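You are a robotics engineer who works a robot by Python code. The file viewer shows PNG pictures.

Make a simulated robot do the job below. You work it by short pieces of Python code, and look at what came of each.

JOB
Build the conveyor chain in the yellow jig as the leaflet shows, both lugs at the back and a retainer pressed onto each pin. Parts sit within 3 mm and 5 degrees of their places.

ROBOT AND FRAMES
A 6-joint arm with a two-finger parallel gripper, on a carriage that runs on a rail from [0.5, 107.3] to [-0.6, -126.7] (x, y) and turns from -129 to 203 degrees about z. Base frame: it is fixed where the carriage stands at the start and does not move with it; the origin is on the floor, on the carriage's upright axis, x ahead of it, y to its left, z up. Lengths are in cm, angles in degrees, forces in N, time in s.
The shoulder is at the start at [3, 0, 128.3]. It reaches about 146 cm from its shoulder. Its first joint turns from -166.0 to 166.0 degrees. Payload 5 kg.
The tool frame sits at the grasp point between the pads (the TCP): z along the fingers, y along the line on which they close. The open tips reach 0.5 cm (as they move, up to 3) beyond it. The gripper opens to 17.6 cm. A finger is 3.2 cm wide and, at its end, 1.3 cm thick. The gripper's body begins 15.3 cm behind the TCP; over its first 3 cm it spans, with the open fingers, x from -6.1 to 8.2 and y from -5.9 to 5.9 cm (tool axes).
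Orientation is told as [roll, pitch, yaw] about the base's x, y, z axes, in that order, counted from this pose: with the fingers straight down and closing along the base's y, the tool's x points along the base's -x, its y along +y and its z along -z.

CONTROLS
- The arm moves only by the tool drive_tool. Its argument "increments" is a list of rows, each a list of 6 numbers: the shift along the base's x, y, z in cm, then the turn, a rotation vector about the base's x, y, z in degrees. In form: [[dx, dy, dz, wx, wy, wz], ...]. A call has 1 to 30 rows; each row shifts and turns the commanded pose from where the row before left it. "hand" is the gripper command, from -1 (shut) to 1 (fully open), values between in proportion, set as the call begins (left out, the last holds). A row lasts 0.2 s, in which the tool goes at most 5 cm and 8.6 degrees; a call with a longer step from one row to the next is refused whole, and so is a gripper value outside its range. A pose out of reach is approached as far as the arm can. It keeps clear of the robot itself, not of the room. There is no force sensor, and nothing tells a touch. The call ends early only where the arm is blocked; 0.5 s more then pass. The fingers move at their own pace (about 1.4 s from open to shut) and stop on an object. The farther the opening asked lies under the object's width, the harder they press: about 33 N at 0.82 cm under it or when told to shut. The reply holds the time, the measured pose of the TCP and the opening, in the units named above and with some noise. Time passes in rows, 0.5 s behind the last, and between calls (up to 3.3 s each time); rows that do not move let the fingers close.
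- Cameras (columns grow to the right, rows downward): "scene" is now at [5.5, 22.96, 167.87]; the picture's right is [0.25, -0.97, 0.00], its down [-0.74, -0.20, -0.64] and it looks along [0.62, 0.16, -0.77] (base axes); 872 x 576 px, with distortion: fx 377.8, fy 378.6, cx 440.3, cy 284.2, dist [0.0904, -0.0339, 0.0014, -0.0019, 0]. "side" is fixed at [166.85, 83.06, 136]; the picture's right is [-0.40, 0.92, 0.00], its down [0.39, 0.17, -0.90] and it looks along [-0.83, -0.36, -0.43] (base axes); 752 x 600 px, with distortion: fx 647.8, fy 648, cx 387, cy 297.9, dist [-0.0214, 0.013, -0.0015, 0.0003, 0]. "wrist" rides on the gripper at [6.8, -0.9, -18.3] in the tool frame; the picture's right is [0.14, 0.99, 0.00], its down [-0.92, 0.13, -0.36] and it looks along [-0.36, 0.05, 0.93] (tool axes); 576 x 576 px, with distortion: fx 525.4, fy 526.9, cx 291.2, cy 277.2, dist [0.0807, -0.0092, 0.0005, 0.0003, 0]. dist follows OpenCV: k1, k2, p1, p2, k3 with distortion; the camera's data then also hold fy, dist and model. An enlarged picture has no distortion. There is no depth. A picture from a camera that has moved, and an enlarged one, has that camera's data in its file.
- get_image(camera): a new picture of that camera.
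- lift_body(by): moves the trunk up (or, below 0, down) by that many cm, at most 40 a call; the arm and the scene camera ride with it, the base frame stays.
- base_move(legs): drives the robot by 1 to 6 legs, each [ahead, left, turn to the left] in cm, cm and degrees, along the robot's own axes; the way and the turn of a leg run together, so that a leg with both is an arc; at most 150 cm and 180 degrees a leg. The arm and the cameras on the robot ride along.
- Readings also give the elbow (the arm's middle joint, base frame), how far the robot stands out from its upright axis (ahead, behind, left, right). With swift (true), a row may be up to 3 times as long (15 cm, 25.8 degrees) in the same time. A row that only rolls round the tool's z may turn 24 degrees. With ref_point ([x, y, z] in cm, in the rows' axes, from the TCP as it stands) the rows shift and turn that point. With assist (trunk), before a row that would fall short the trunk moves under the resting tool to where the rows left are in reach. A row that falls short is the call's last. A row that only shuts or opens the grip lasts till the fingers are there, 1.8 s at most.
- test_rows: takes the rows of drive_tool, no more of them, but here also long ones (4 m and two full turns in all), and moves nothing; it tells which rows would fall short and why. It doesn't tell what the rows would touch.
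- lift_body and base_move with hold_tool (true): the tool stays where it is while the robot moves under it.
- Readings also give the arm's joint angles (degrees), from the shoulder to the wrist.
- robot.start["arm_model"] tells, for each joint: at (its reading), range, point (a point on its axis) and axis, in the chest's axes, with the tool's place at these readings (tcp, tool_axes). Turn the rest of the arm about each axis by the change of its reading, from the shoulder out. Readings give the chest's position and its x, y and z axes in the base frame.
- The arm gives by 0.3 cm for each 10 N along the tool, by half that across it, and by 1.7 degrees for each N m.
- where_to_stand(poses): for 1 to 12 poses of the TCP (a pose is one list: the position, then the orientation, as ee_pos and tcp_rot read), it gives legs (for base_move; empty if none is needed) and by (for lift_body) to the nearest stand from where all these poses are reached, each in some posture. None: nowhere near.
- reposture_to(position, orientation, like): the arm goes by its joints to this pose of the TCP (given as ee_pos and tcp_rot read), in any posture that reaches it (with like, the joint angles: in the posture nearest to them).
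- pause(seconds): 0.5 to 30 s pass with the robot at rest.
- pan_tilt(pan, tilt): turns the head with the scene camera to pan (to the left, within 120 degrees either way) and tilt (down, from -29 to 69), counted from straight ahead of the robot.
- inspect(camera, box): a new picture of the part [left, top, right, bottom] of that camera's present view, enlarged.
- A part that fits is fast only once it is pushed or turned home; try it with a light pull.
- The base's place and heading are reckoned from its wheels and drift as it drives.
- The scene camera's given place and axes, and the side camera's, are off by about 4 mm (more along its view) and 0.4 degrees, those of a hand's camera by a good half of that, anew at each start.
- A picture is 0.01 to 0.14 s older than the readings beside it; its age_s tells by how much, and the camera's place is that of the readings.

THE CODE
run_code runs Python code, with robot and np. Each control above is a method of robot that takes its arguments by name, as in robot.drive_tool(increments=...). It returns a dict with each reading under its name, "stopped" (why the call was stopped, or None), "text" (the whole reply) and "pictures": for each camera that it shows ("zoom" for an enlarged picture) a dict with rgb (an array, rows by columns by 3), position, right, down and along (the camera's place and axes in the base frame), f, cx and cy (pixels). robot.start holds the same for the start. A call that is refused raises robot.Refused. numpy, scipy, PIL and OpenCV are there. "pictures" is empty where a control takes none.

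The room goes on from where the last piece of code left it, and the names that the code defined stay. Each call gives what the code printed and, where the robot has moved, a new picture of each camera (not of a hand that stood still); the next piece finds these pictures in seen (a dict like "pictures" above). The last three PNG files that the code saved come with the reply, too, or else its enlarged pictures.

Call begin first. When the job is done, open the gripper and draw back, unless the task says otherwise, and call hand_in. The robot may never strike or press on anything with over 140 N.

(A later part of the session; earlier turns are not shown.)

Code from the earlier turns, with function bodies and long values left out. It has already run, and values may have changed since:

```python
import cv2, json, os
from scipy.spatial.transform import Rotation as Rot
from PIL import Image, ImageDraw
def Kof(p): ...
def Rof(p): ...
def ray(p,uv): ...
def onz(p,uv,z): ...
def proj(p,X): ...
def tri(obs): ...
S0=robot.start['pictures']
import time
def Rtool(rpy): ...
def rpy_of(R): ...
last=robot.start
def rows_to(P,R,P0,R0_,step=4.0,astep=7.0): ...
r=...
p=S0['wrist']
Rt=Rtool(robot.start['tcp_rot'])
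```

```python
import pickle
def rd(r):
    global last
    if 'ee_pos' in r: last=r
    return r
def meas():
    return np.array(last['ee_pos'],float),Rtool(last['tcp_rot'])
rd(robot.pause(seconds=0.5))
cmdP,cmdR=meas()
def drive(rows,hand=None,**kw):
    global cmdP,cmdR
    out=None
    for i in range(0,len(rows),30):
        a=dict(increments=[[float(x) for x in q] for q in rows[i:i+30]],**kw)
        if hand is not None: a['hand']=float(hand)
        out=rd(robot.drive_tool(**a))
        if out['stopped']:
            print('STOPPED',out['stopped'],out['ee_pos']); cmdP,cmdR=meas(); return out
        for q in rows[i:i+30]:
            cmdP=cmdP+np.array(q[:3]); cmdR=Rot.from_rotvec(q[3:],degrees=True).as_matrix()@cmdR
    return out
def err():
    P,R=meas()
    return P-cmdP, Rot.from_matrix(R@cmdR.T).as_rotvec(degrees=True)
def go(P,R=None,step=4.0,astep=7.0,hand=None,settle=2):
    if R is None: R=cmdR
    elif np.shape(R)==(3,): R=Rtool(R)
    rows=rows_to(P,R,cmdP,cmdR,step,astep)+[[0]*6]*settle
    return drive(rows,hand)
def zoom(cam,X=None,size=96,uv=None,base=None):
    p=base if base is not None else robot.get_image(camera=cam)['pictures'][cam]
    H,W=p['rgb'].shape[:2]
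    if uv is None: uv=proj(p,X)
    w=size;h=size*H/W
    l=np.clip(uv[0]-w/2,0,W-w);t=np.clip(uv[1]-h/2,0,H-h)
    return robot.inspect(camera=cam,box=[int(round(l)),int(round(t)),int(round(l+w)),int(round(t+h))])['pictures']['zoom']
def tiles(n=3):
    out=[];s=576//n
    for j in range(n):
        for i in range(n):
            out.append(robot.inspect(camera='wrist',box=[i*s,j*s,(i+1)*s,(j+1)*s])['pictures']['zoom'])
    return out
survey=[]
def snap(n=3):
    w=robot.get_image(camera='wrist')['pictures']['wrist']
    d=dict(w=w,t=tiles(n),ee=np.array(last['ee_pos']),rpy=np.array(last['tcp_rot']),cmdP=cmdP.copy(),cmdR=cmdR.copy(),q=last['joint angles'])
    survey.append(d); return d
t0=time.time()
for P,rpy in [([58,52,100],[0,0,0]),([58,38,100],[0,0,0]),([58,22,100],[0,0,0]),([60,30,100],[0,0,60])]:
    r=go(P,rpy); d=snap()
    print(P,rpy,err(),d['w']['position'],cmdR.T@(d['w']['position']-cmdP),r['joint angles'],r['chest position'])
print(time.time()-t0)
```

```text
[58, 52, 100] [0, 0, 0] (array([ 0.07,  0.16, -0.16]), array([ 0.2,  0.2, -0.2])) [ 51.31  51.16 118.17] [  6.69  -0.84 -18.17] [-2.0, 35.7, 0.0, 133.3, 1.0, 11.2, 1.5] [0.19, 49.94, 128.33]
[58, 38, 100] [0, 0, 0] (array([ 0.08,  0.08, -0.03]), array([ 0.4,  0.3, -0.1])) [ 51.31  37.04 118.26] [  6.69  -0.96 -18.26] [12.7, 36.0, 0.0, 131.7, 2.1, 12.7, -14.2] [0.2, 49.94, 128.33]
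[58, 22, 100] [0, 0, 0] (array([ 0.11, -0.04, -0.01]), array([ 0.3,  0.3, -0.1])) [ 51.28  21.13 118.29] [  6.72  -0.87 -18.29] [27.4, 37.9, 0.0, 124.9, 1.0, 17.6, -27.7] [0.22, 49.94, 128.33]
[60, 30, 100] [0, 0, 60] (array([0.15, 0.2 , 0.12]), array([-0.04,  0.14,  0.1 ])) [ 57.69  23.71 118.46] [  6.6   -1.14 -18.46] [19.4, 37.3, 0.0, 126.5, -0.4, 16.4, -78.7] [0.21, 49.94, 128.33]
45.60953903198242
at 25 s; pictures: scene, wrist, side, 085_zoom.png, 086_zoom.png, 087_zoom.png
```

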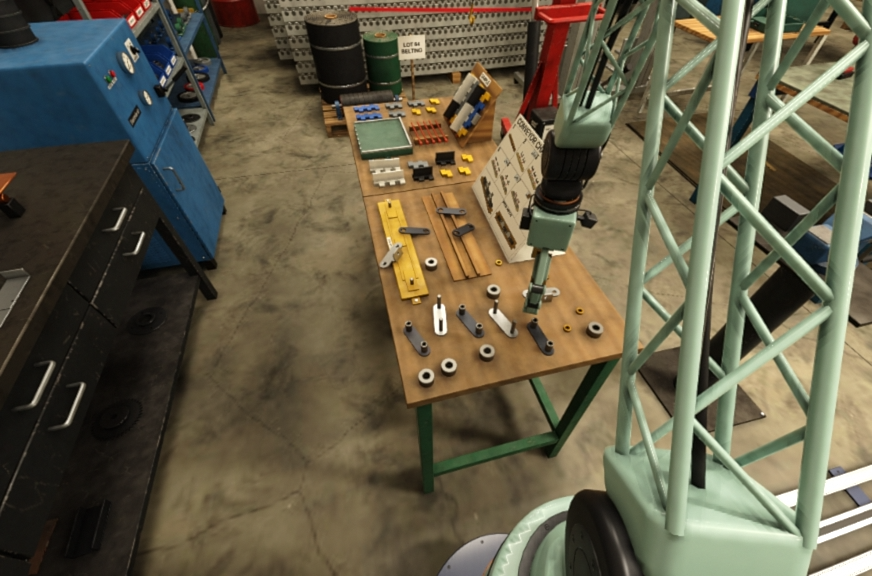

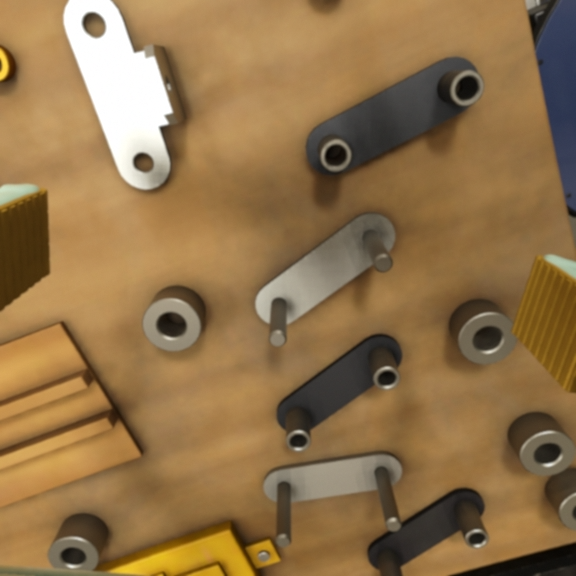

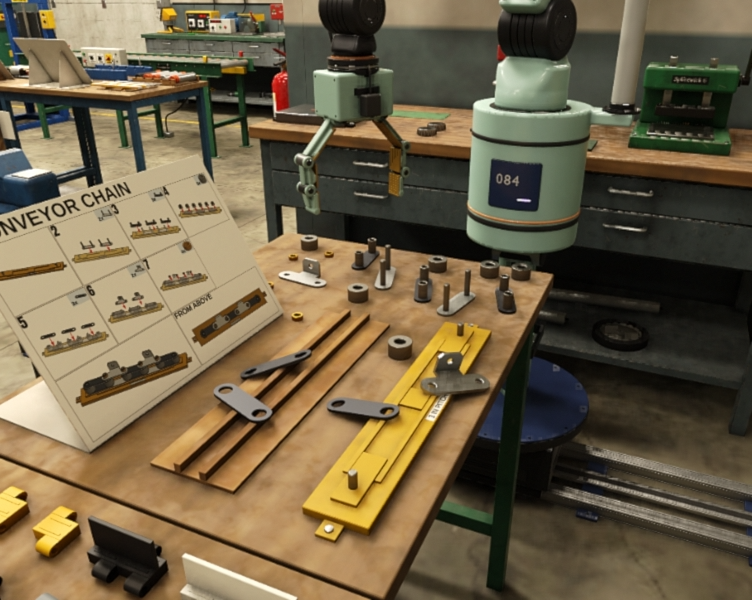

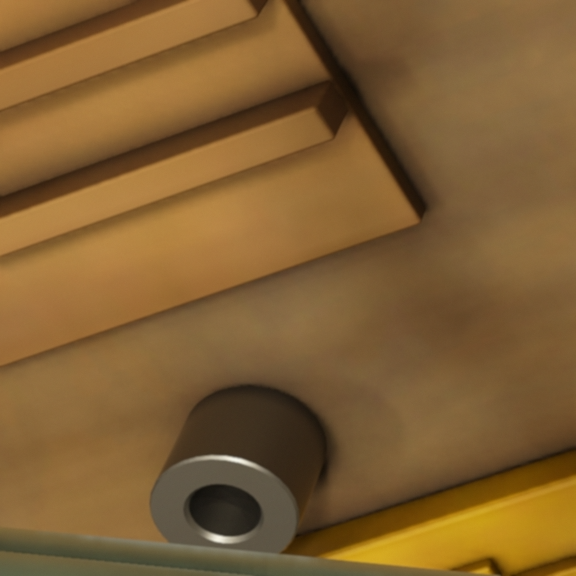

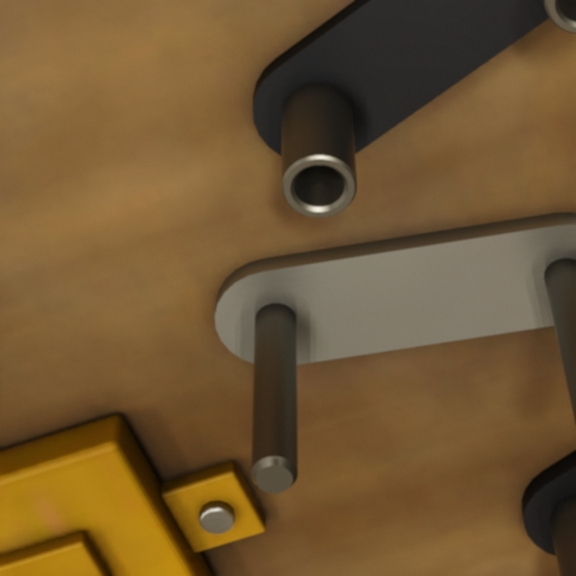

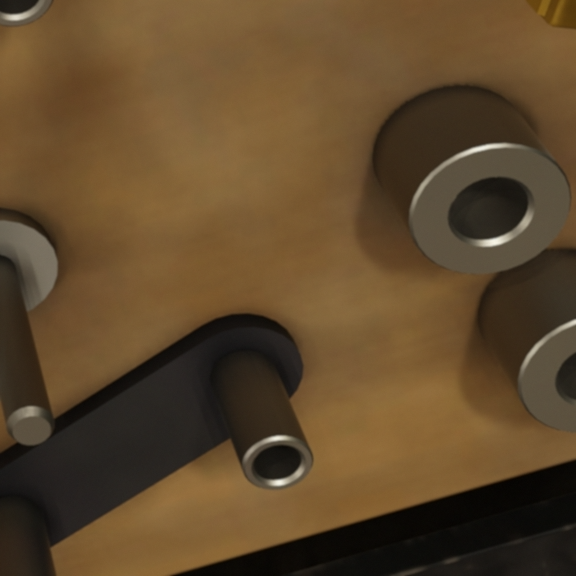

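```python
def visit(L,n=3):
    for P,rpy in L:
        r=go(P,rpy); d=snap(n)
        print(len(survey)-1,P,rpy,err(),cmdR.T@(d['w']['position']-cmdP),r['joint angles'],r['chest position'])
visit([([60,42,100],[0,0,110]),([62,46,99],[0,0,50]),([62,46,100],[0,0,-60]),([60,40,102],[0,0,-120]),([62,44,100],[0,15,0]),([66,44,100],[15,0,0])])
```

```text
4 [60, 42, 100] [0, 0, 110] (array([ 0.08,  0.1 , -0.01]), array([-0.21, -0.29,  0.2 ])) [  6.63  -1.02 -18.33] [8.0, 36.2, 0.0, 130.4, -0.4, 13.1, -117.5] [0.22, 49.94, 128.33]
5 [62, 46, 99] [0, 0, 50] (array([ 0.01,  0.04, -0.07]), array([ 0.05,  0.22, -0.2 ])) [  6.72  -0.89 -18.26] [4.1, 37.8, 0.0, 128.3, 0.0, 14.1, -53.6] [0.21, 49.94, 128.33]
6 [62, 46, 100] [0, 0, -60] (array([0.09, 0.07, 0.11]), array([ 0.09,  0.05, -0.3 ])) [  6.76  -1.03 -18.32] [4.1, 36.8, 0.0, 128.3, 0.0, 14.9, 56.6] [0.19, 49.95, 128.33]
7 [60, 40, 102] [0, 0, -120] (array([ 0.04,  0.13, -0.04]), array([ 0. ,  0. , -0.3])) [  6.78  -0.94 -18.2 ] [10.2, 34.5, 0.0, 129.5, 0.1, 15.9, 110.4] [0.19, 49.95, 128.33]
8 [62, 44, 100] [0, 15, 0] (array([-0.02,  0.05, -0.12]), array([-0. ,  0. , -0.2])) [  6.81  -0.93 -18.17] [5.4, 41.3, 0.0, 117.2, -2.0, 36.6, -3.0] [0.18, 49.95, 128.33]
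9 [66, 44, 100] [15, 0, 0] (array([-0.06, -0.07, -0.13]), array([-0.4,  0.1,  0. ])) [  6.66  -0.92 -18.2 ] [13.2, 39.9, 0.0, 121.4, 34.1, 26.2, -44.6] [0.21, 49.95, 128.33]
at 42 s; pictures: scene, wrist, side, 152_zoom.png, 153_zoom.png, 154_zoom.png
```

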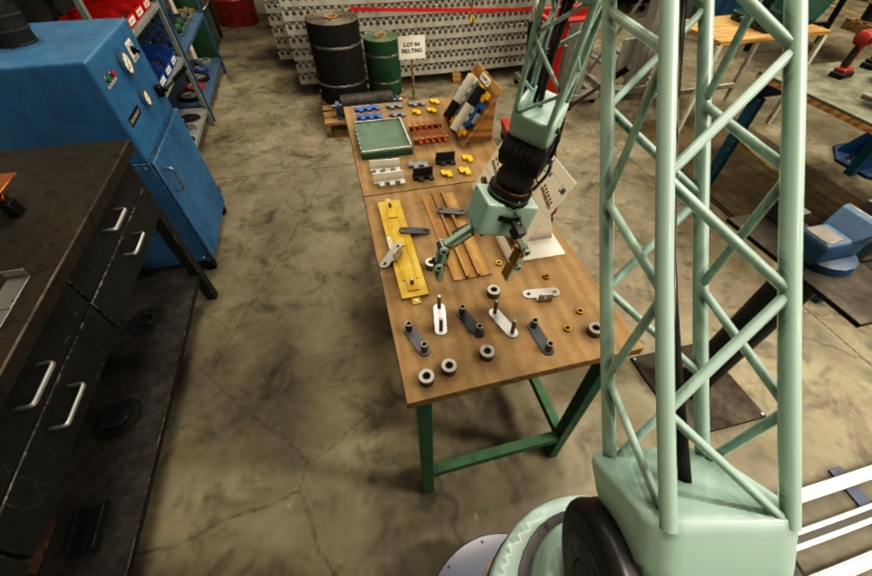

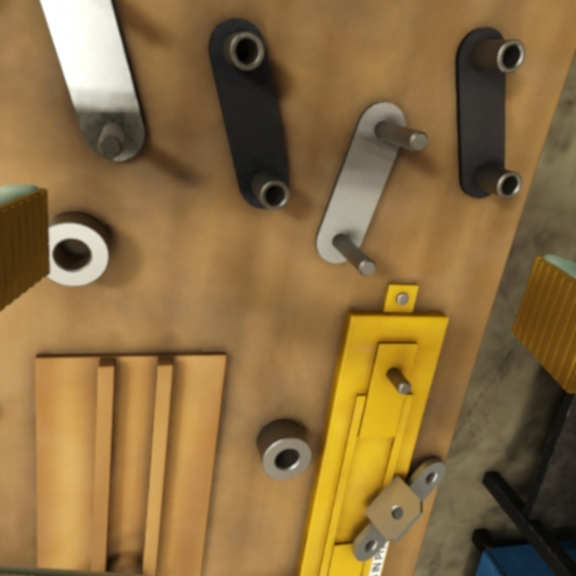

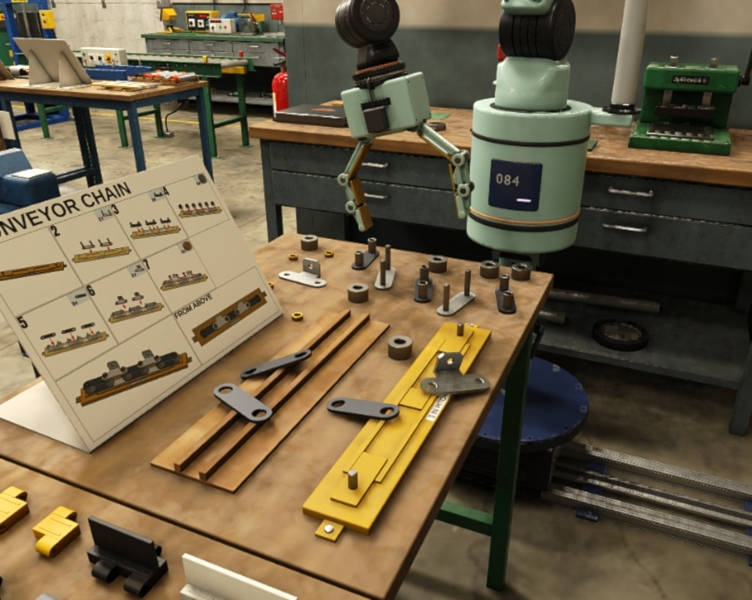

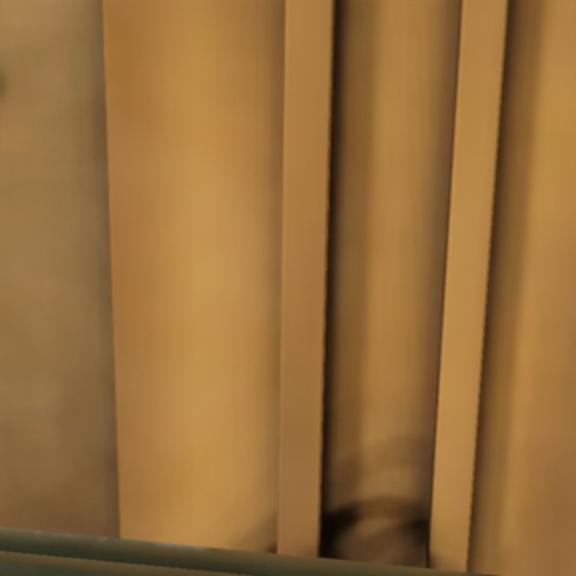

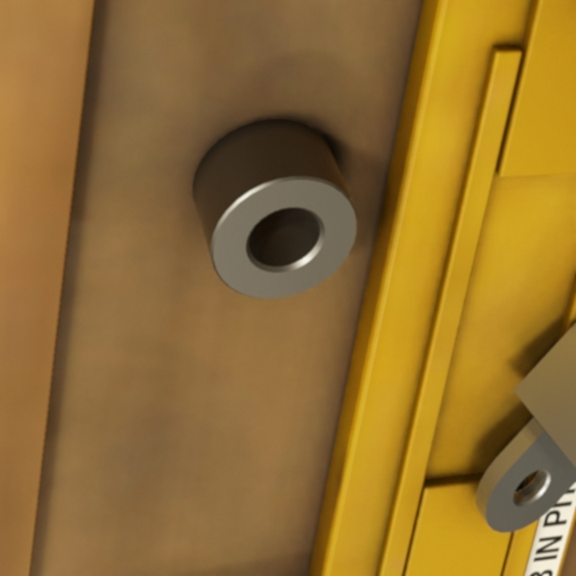

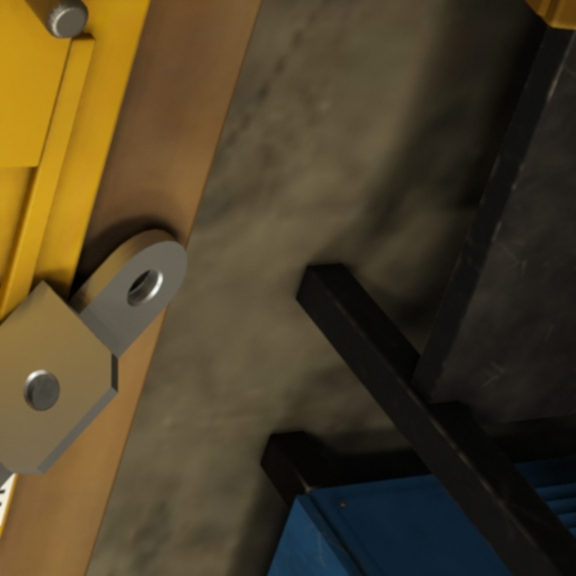

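```python
visit([([76,52,100],[0,0,0]),([86,56,100],[0,0,0]),([94,46,100],[0,0,0]),([97,56,100],[0,0,-60]),([106,56,100],[0,0,0])])
```

```text
10 [76, 52, 100] [0, 0, 0] (array([0.21, 0.07, 0.26]), array([ 0.3, -0. , -0.1])) [  6.63  -0.94 -18.6 ] [-1.3, 42.5, 0.0, 109.9, 0.5, 27.6, 1.4] [0.21, 49.95, 128.33]
11 [86, 56, 100] [0, 0, 0] (array([0.21, 0.23, 0.09]), array([ 0.2,  0.2, -0.3])) [  6.49  -0.86 -18.22] [-3.9, 48.2, 0.0, 94.8, 0.3, 37.1, 4.2] [0.21, 49.95, 128.33]
12 [94, 46, 100] [0, 0, 0] (array([ 0.09,  0.22, -0.19]), array([ 0.3,  0.1, -0.2])) [  6.59  -0.86 -18.12] [2.8, 53.3, 0.0, 82.2, 0.5, 44.7, -2.6] [0.21, 49.94, 128.33]
13 [97, 56, 100] [0, 0, -60] (array([ 0.15, -0.17,  0.  ]), array([-0.05,  0.09, -0.5 ])) [  6.71  -0.92 -18.27] [-3.3, 55.5, 0.0, 76.4, 0.0, 48.2, 64.2] [0.21, 49.94, 128.33]
14 [106, 56, 100] [0, 0, 0] (array([-0.01, -0.04, -0.04]), array([ 0. ,  0.1, -0.2])) [  6.95  -0.98 -18.23] [-3.0, 63.4, 0.0, 57.2, 0.0, 59.4, 3.5] [0.2, 49.95, 128.33]
at 51 s; pictures: scene, wrist, side, 208_zoom.png, 209_zoom.png, 210_zoom.png
```

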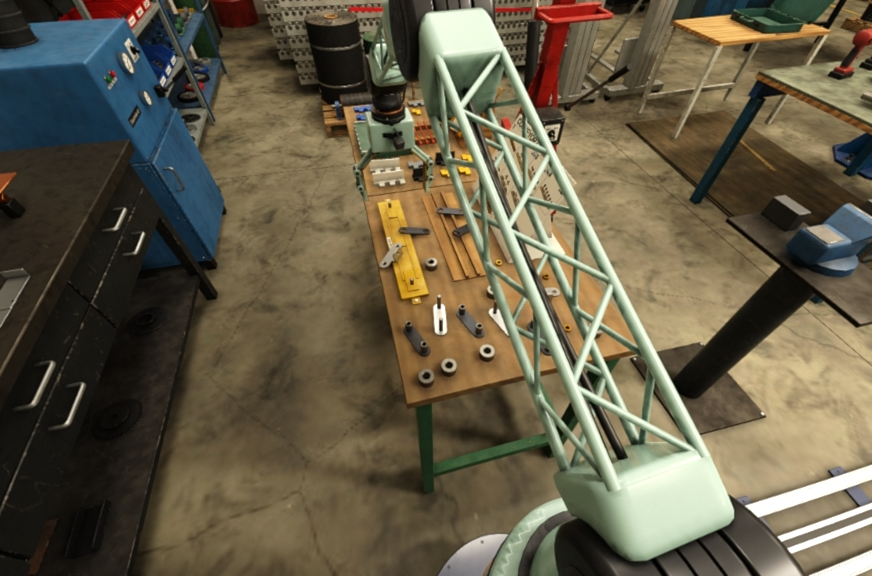

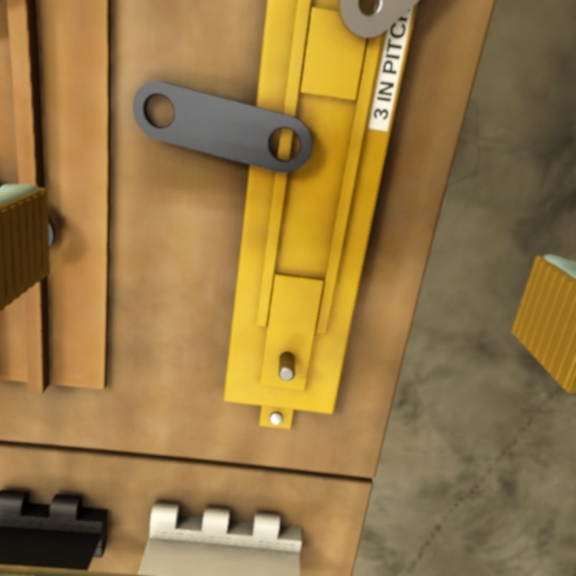

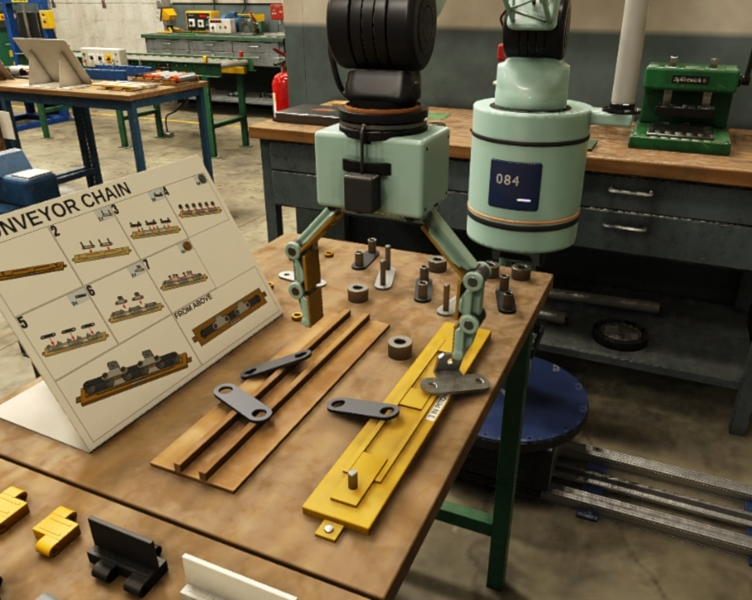

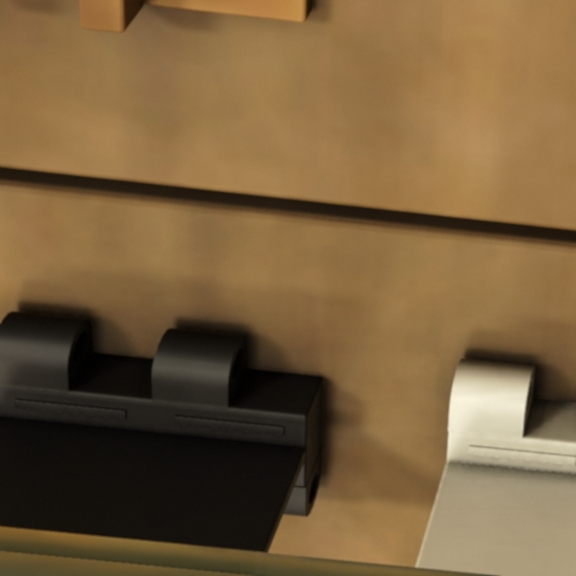

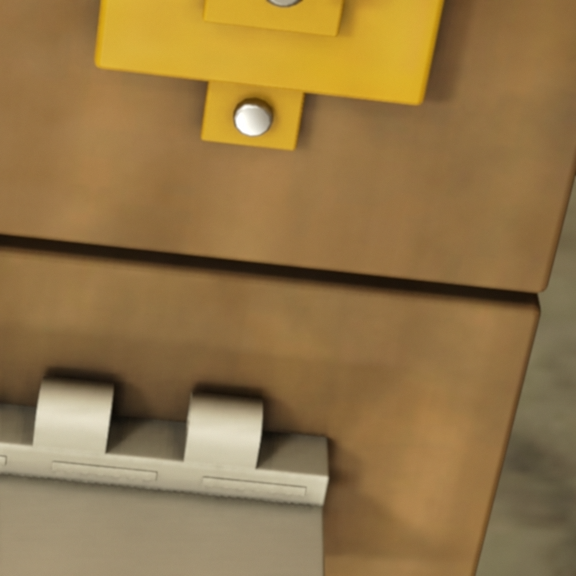

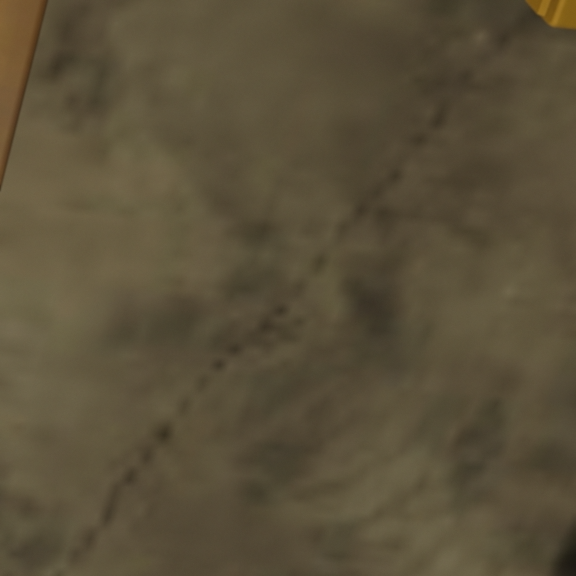

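```python
for t in survey[0]['t']: print(t['f'],t['cx'],t['cy'],t['position'],t['along'],t['rgb'].shape)
def mosaic(d,k=3):
    w=d['w']; f=525.4*k; N=576*k
    cx=(291.2+.5)*k-.5; cy=(277.2+.5)*k-.5
    acc=np.zeros((N,N,3),np.float32); wt=np.zeros((N,N),np.float32)
    for t in d['t']:
        s=f/t['f']
        M=np.array([[s,0,cx-s*t['cx']],[0,s,cy-s*t['cy']]])
        im=cv2.warpAffine(t['rgb'].astype(np.float32),M,(N,N),flags=cv2.INTER_LINEAR,borderMode=cv2.BORDER_REPLICATE)
        m=cv2.warpAffine(np.ones(t['rgb'].shape[:2],np.float32),M,(N,N),flags=cv2.INTER_LINEAR)
        m=cv2.dilate(m,np.ones((3,3)))
        acc+=im*m[...,None]; wt+=m
    rgb=(acc/np.maximum(wt,1e-6)[...,None]).clip(0,255).astype(np.uint8)
    return dict(rgb=rgb,position=np.array(w['position']),right=w['right'],down=w['down'],along=w['along'],f=f,cx=cx,cy=cy)
for d in survey: d['m']=mosaic(d)
def save(im,name):
    Image.fromarray(np.ascontiguousarray(im)).save(name)
save(survey[0]['m']['rgb'],'a.png'); save(survey[11]['m']['rgb'],'b.png')
```

```text
1615.2 874.2 831.2 [ 51.31  51.16 118.17] [ 0.36  0.05 -0.93] (576, 576, 3)
1583.7 297.5 823.7 [ 51.31  51.16 118.17] [ 0.36  0.05 -0.93] (576, 576, 3)
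1615.2 -279.0 831.2 [ 51.31  51.16 118.17] [ 0.36  0.05 -0.93] (576, 576, 3)
1589.1 867.7 255.7 [ 51.31  51.16 118.17] [ 0.36  0.05 -0.93] (576, 576, 3)
1580.3 297.4 255.9 [ 51.31  51.16 118.17] [ 0.36  0.05 -0.93] (576, 576, 3)
1589.1 -272.9 255.7 [ 51.31  51.16 118.17] [ 0.36  0.05 -0.93] (576, 576, 3)
1615.2 873.0 -317.6 [ 51.31  51.16 118.17] [ 0.36  0.05 -0.93] (576, 576, 3)
1585.7 297.4 -303.5 [ 51.31  51.16 118.17] [ 0.36  0.05 -0.93] (576, 576, 3)
1614.5 -277.6 -317.3 [ 51.31  51.16 118.17] [ 0.36  0.05 -0.93] (576, 576, 3)
at 51 s; pictures: a.png, b.png
```

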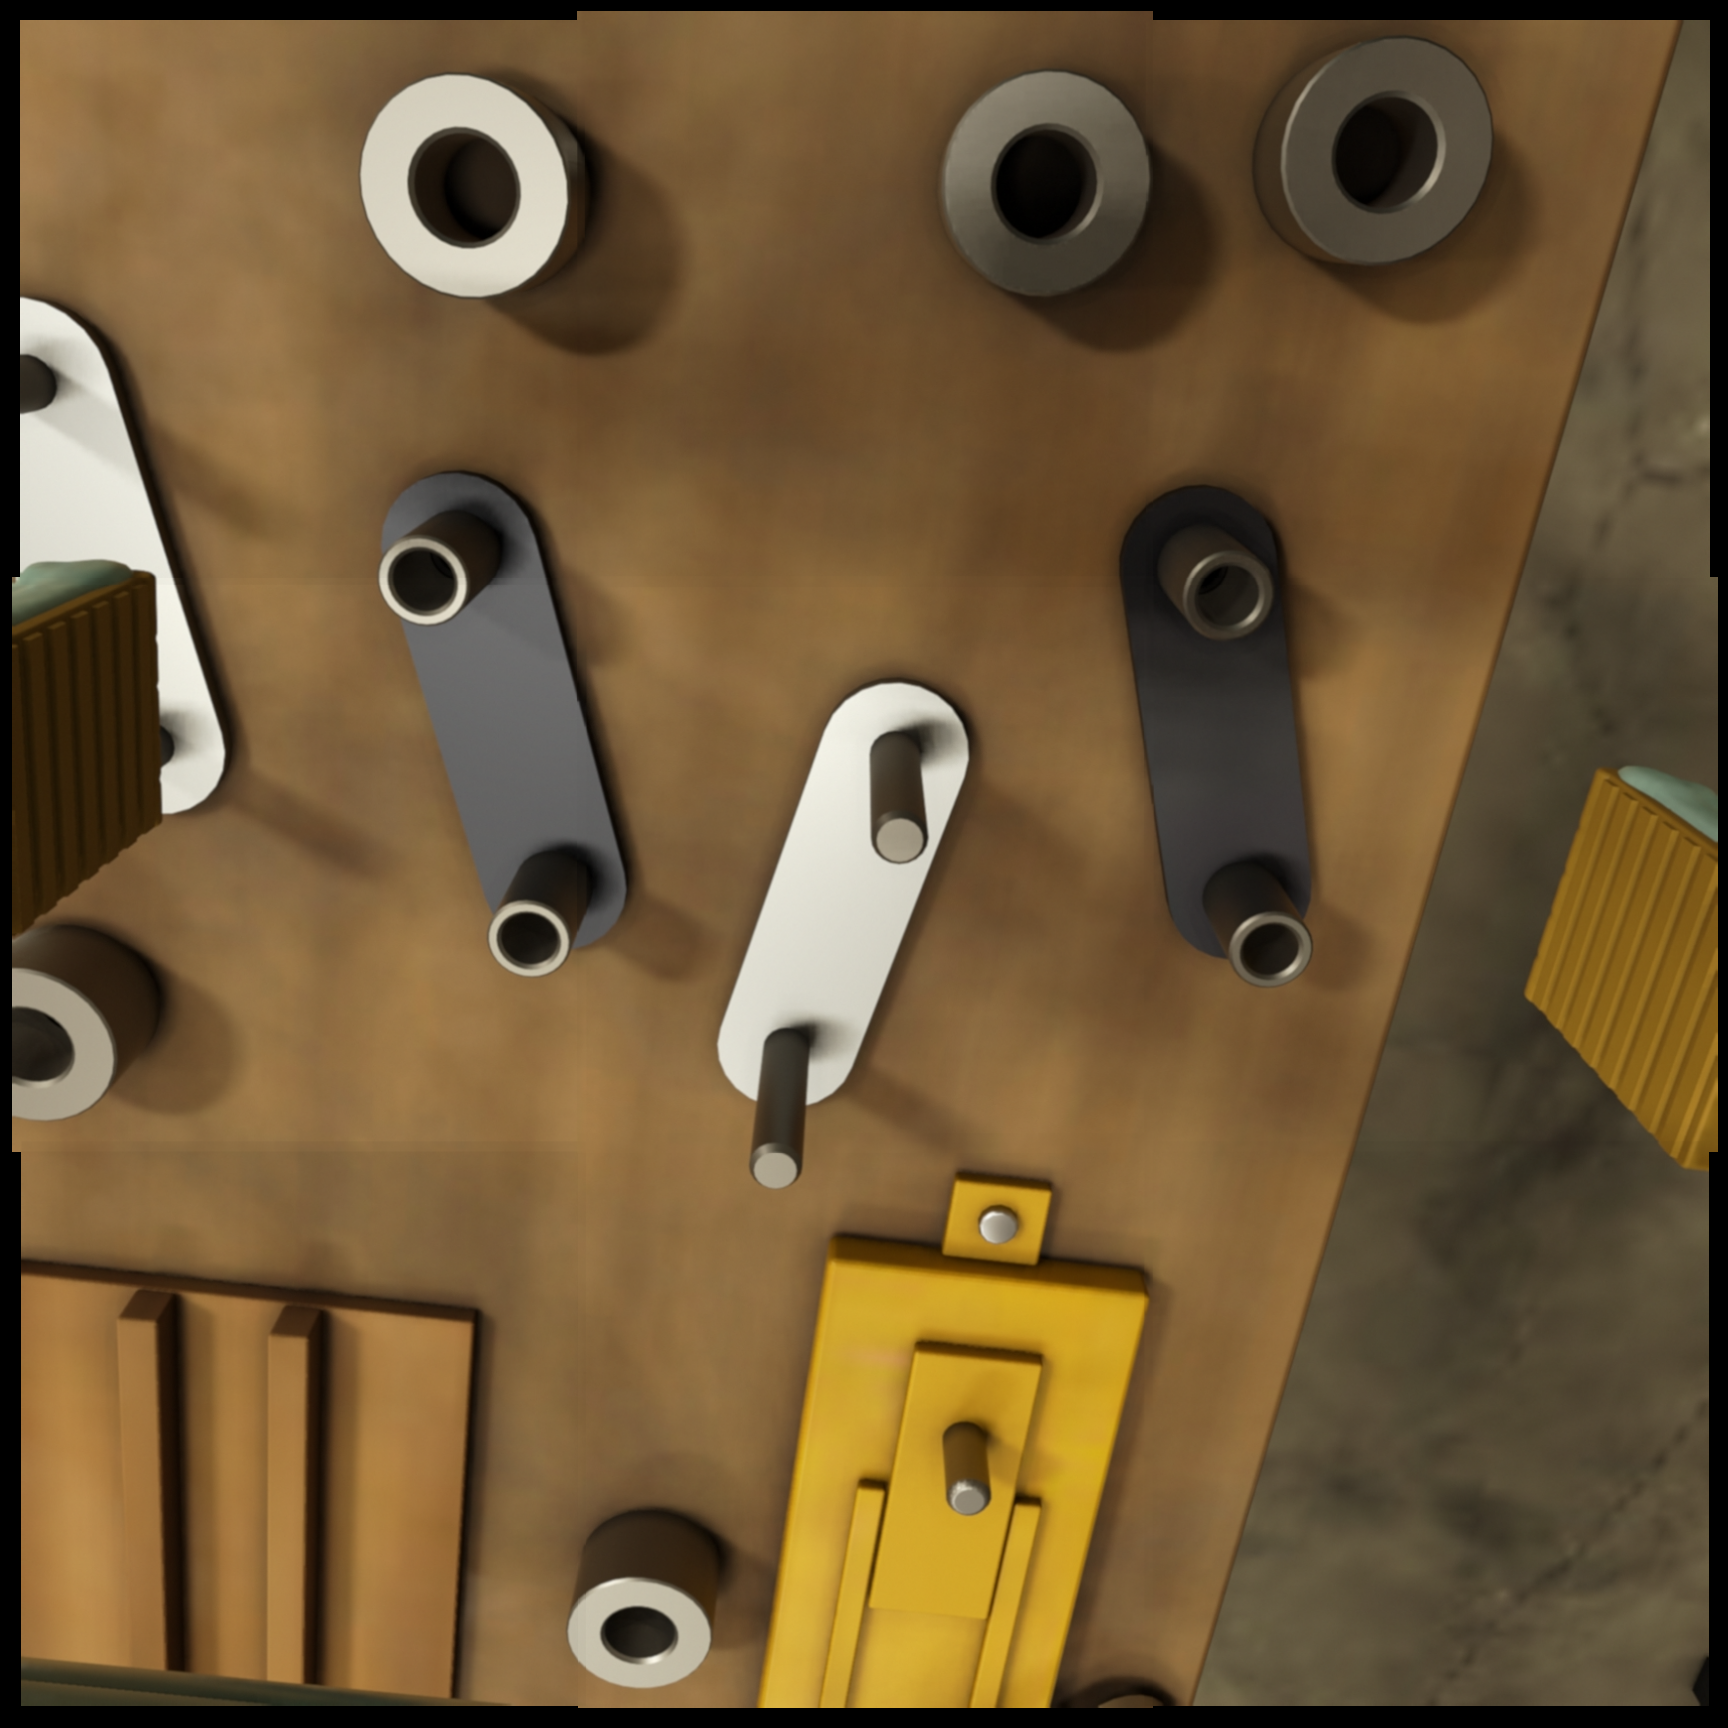

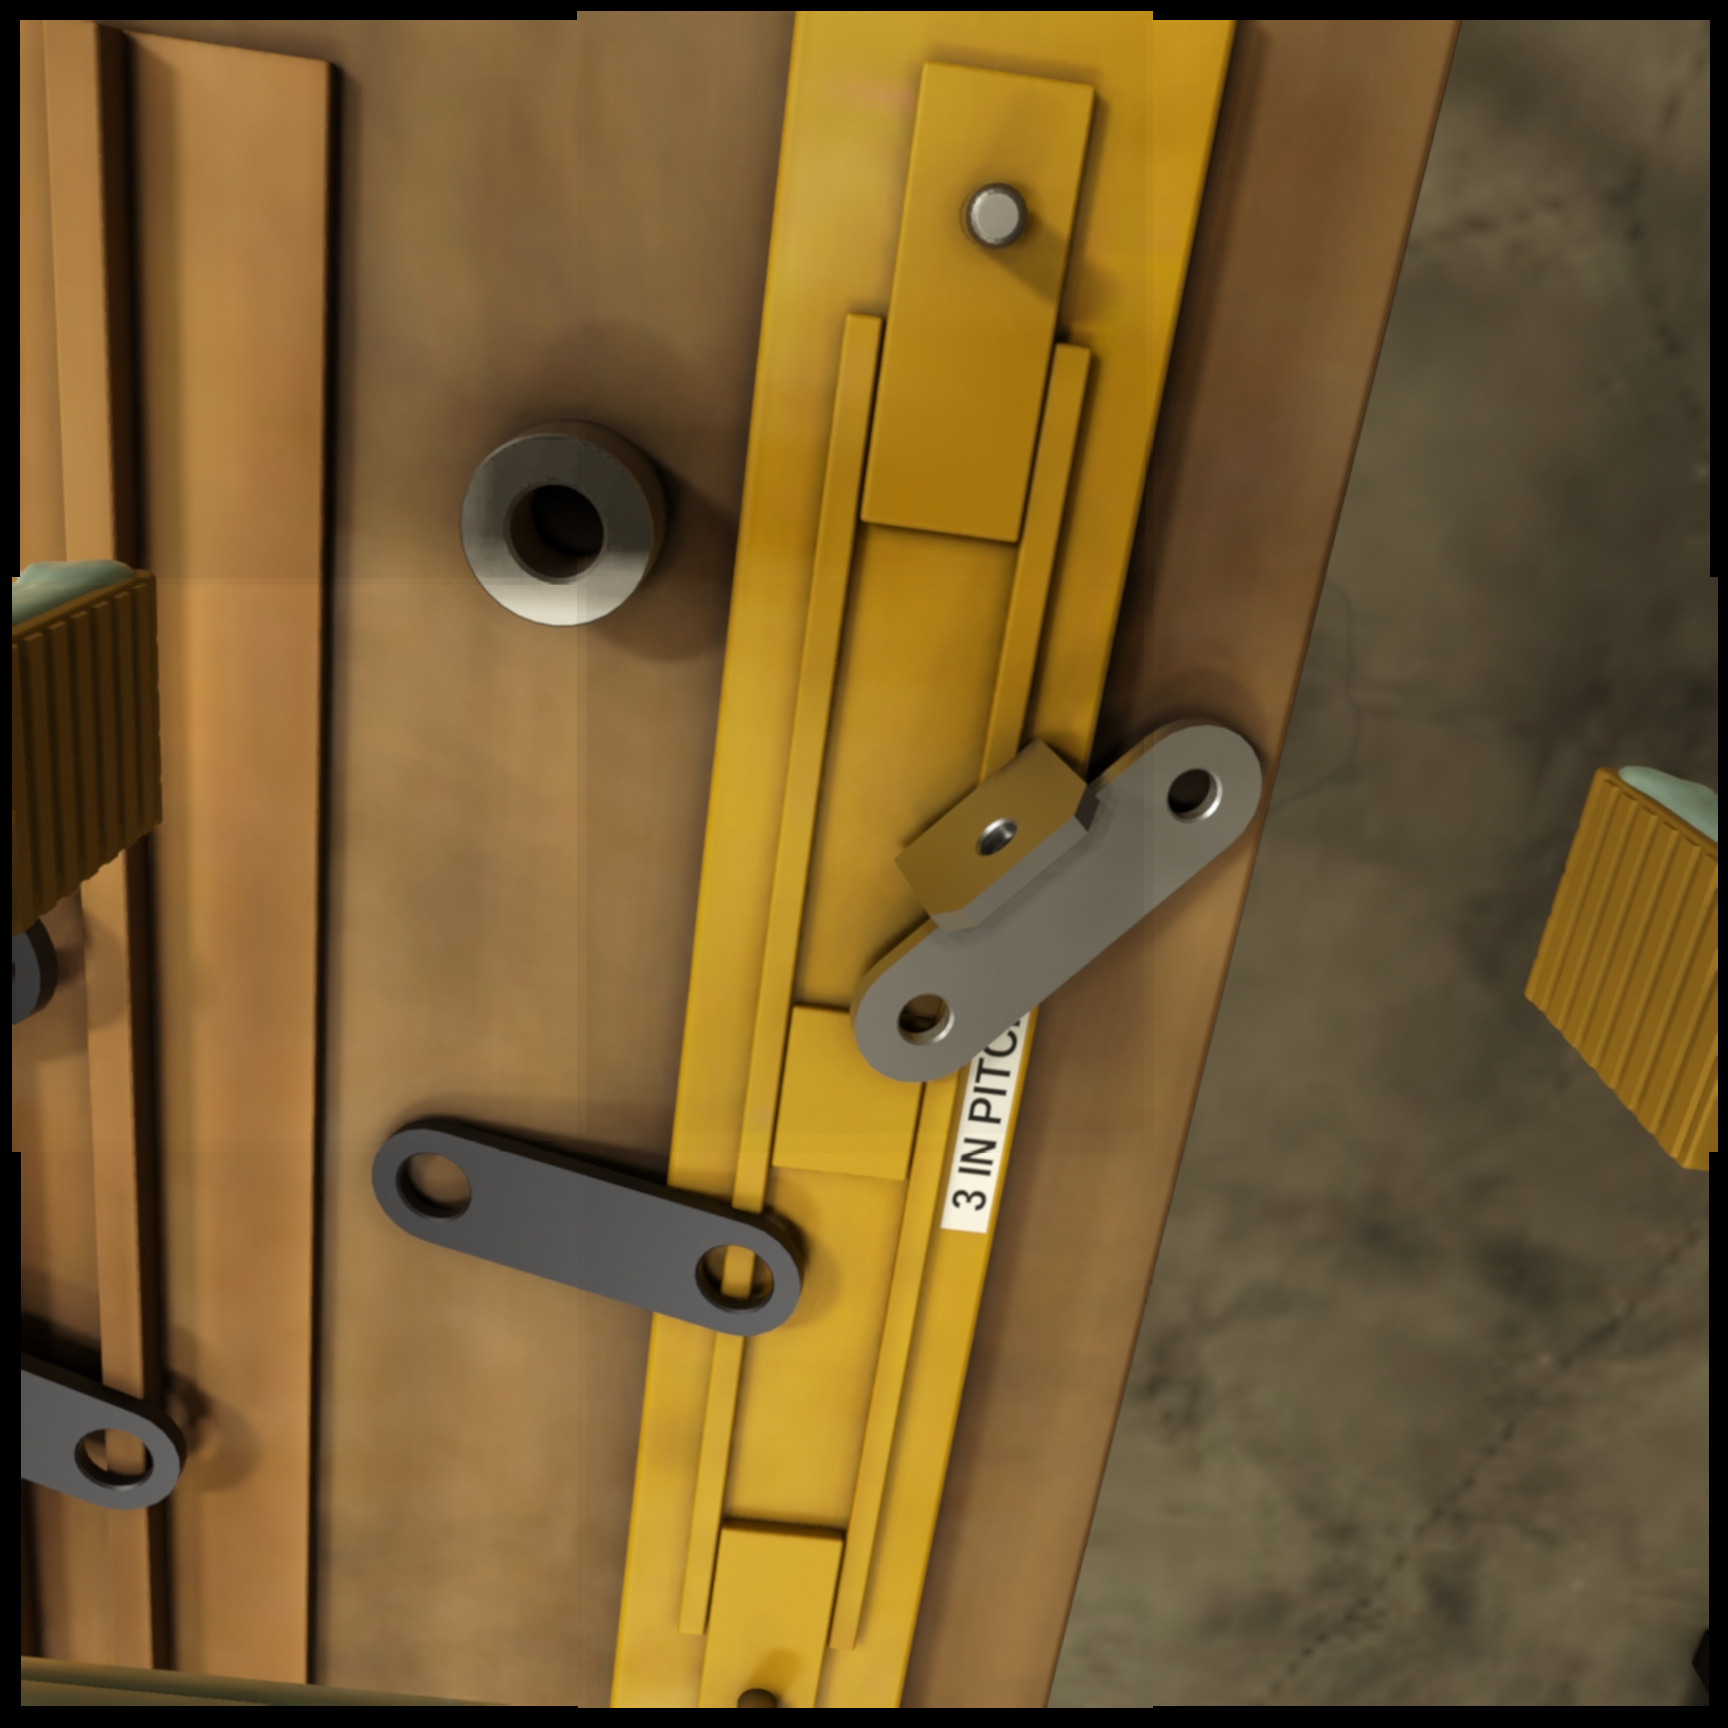

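```python
from scipy.optimize import least_squares
from scipy import ndimage as ndi
def pproj(p,X):
    X=np.asarray(X,float); c=(X-np.asarray(p['position']))@Rof(p)
    return np.stack([p['f']*c[...,0]/c[...,2]+p['cx'],p['f']*c[...,1]/c[...,2]+p['cy']],-1)
def ortho(p,C,half=3.0,res=80,U=(1,0,0),V=(0,1,0)):
    hx,hy=(half,half) if np.isscalar(half) else half
    a=np.arange(-hx*res,hx*res+1)/res; b=np.arange(-hy*res,hy*res+1)/res
    A,B=np.meshgrid(a,b)
    X=np.array(C,float)+A[...,None]*np.array(U,float)-B[...,None]*np.array(V,float)
    uv=pproj(p,X).astype(np.float32)
    return cv2.remap(p['rgb'],uv[...,0],uv[...,1],cv2.INTER_CUBIC)
m0=survey[0]['m']
picks0=dict(R1=((1385,150),87),R2=((1046,183),87),R3=((464,186),87),R4=((35,1043),87),R5=((640,1632),87),B1a=((1227,595),87.7),B1b=((1270,949),87.7),B2a=((423,580),87.7),B2b=((529,938),87.7),P1a=((900,840),90),P1b=((776,1169),90),G1=((968,1499),88.5))
L={k:onz(m0,uv,z) for k,(uv,z) in picks0.items()}
print(L)
def sheet(names,views,half=2.5,res=24):
    rows=[]
    for k in names:
        rows.append(np.hstack([ortho(survey[i]['m'],L[k],half,res) for i in views]))
    return np.vstack(rows)
save(sheet(list(L),range(12)),'a.png')
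save(survey[2]['m']['rgb'][::2,::2],'b.png')
```

```text
{'R1': array([48.8 , 60.34, 87.  ]), 'R2': array([50.18, 54.32, 87.  ]), 'R3': array([51.66, 43.79, 87.  ]), 'R4': array([70.68, 35.06, 87.  ]), 'R5': array([86.4 , 49.85, 87.  ]), 'B1a': array([57.09, 59.07, 87.7 ]), 'B1b': array([64.47, 61.62, 87.7 ]), 'B2a': array([58.89, 43.46, 87.7 ]), 'B2b': array([66.31, 45.94, 87.7 ]), 'P1a': array([62.16, 53.26, 90.  ]), 'P1b': array([69.8 , 51.73, 90.  ]), 'G1': array([79.43, 57.4 , 88.5 ])}
at 51 s; pictures: a.png, b.png
```

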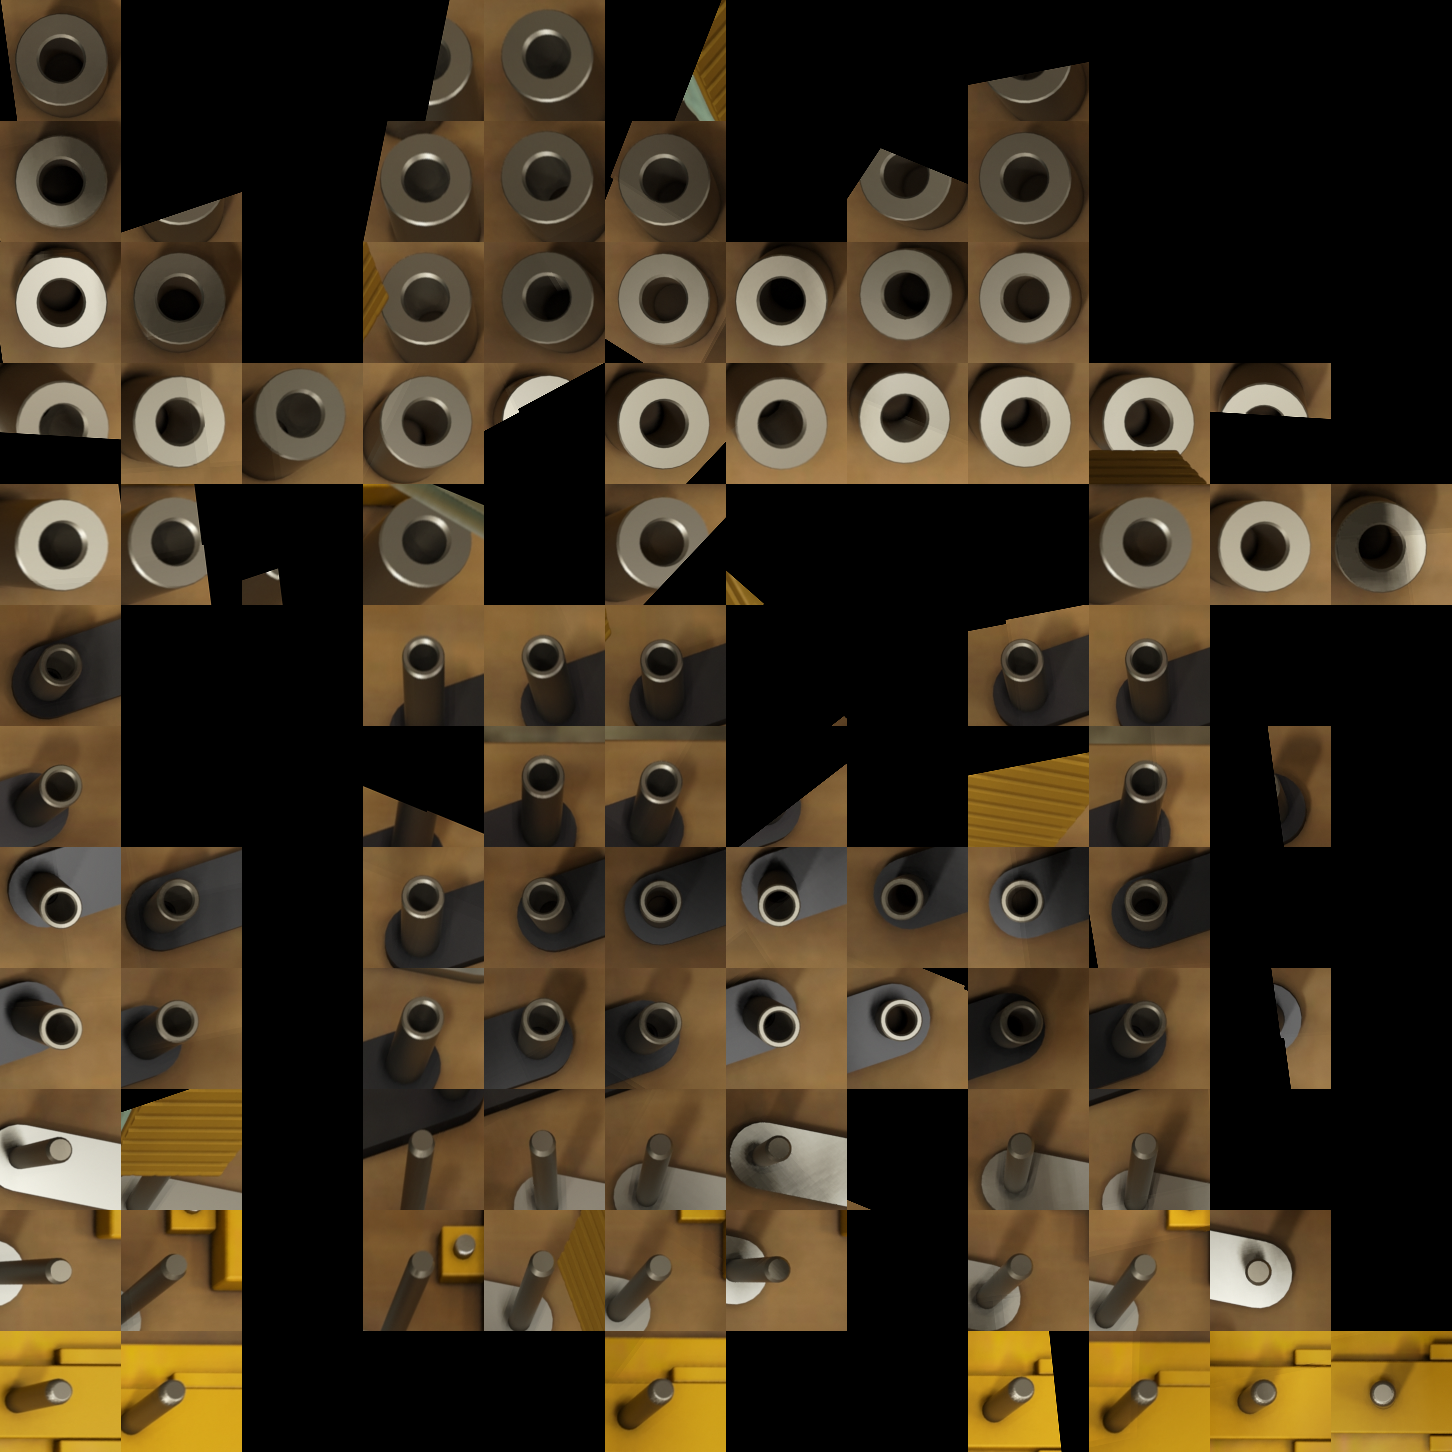

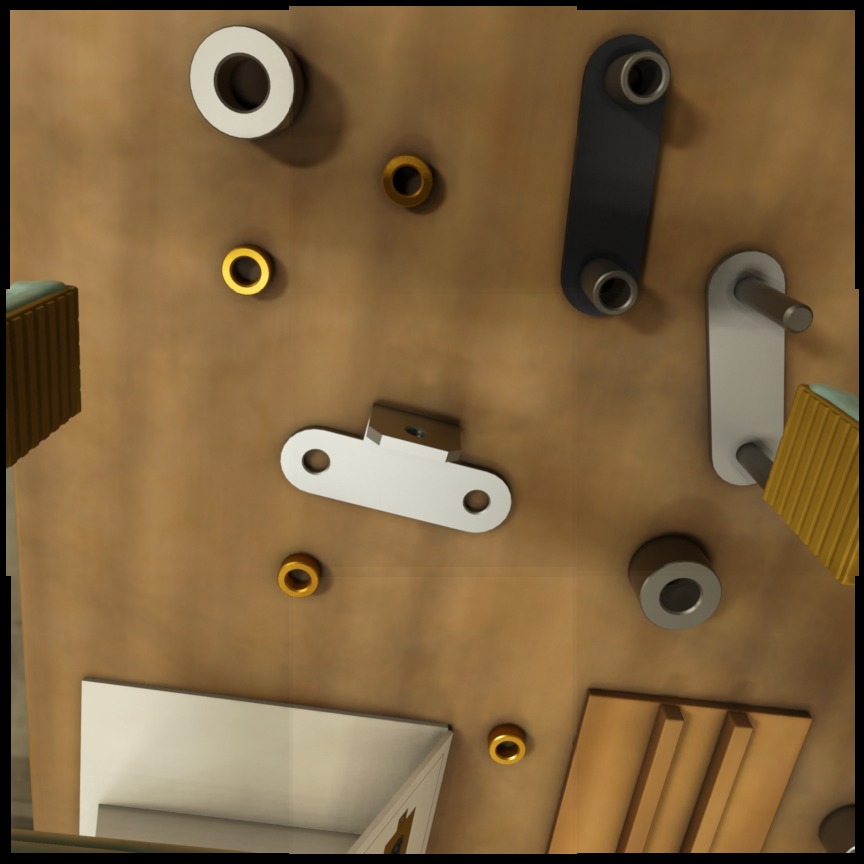

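```python
def find_circle(p,C,radii,search=0.6,res=60,show=False):
    half=max(radii)+search+0.3
    im=ortho(p,C,half,res).astype(np.float32)
    valid=(im.sum(2)>3)
    g=cv2.GaussianBlur(np.sqrt(im+4),(0,0),1.0)
    gx=cv2.Sobel(g,cv2.CV_32F,1,0)/8; gy=cv2.Sobel(g,cv2.CV_32F,0,1)/8
    th=np.linspace(0,2*np.pi,72,endpoint=False); c0=half*res
    def score(cs,rr):
        tot=0
        for r in rr:
            x=(c0+cs[:,0,None]*res+r*res*np.cos(th)).astype(np.float32); y=(c0-cs[:,1,None]*res+r*res*np.sin(th)).astype(np.float32)
            a=cv2.remap(gx,x,y,cv2.INTER_LINEAR); b=cv2.remap(gy,x,y,cv2.INTER_LINEAR)
            rad=np.linalg.norm(a*np.cos(th)[None,:,None]+b*np.sin(th)[None,:,None],axis=2)
            tan=np.linalg.norm(-a*np.sin(th)[None,:,None]+b*np.cos(th)[None,:,None],axis=2)
            tot=tot+np.mean(np.sqrt(np.maximum(rad-tan,0)+1e-3),axis=1)
        return tot/len(rr)
    c=np.zeros(2)
    for s,n in ((search,41),(0.04,17)):
        a=np.linspace(-s,s,n); cs=np.stack(np.meshgrid(a,a),-1).reshape(-1,2)+c
        sc=score(cs,radii); c=cs[np.argmax(sc)]
    X=np.array(C,float)+[c[0],c[1],0]
    if show:
        rs=np.arange(0.2,max(radii)+0.25,0.02); prof=[score(c[None],[r])[0] for r in rs]
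        pk=[(round(rs[i],2),round(float(prof[i]),2)) for i in range(1,len(rs)-1) if prof[i]>prof[i-1] and prof[i]>prof[i+1] and prof[i]>0.35]
        print(pk)
    return X,float(sc.max())
m2=survey[2]['m']
for k,(uv,z) in dict(R6=((484,164),87),T1=((816,360),85.4),T2=((492,540),85.4),T3=((598,1158),85.4),T4=((1016,1496),85.4),B3a=((1290,152),87.7),B3b=((1230,584),87.7),P2a=((1596,634),90)).items():
    L[k]=onz(m2,uv,z)
for k in ['B1a','B1b','B2a','B2b','B3a','B3b']: L[k][2]=88.0
print(find_circle(m0,L['R3'],[1.0,1.87],show=True))
print(find_circle(m0,L['B2a'],[0.6,0.82],show=True))
print(find_circle(m0,L['P1a'],[0.45],show=True))
print(find_circle(m2,L['T2'],[0.55,0.92],show=True))
print(find_circle(survey[11]['m'],L['G1'],[0.42],show=True))
```

```text
[(np.float64(0.92), 0.98), (np.float64(1.02), 1.65), (np.float64(1.88), 1.63)]
(array([51.7 , 43.78, 87.  ]), 1.4717881095153666)
[(np.float64(0.6), 1.13), (np.float64(0.66), 1.45), (np.float64(0.84), 1.41)]
(array([58.83, 43.53, 88.  ]), 1.1967626445246702)
[(np.float64(0.44), 1.29), (np.float64(0.52), 0.92)]
(array([62.14, 53.25, 90.  ]), 1.2736041666003621)
[(np.float64(0.58), 0.98), (np.float64(0.72), 0.64), (np.float64(0.92), 0.72), (np.float64(1.04), 0.75)]
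(array([58.36, 14.36, 85.4 ]), 0.7830343246490685)
[(np.float64(0.42), 1.13), (np.float64(0.56), 0.64)]
(array([79.08, 57.27, 88.5 ]), 1.1285219896259386)
at 51 s; pictures: none, as the robot has not moved
```

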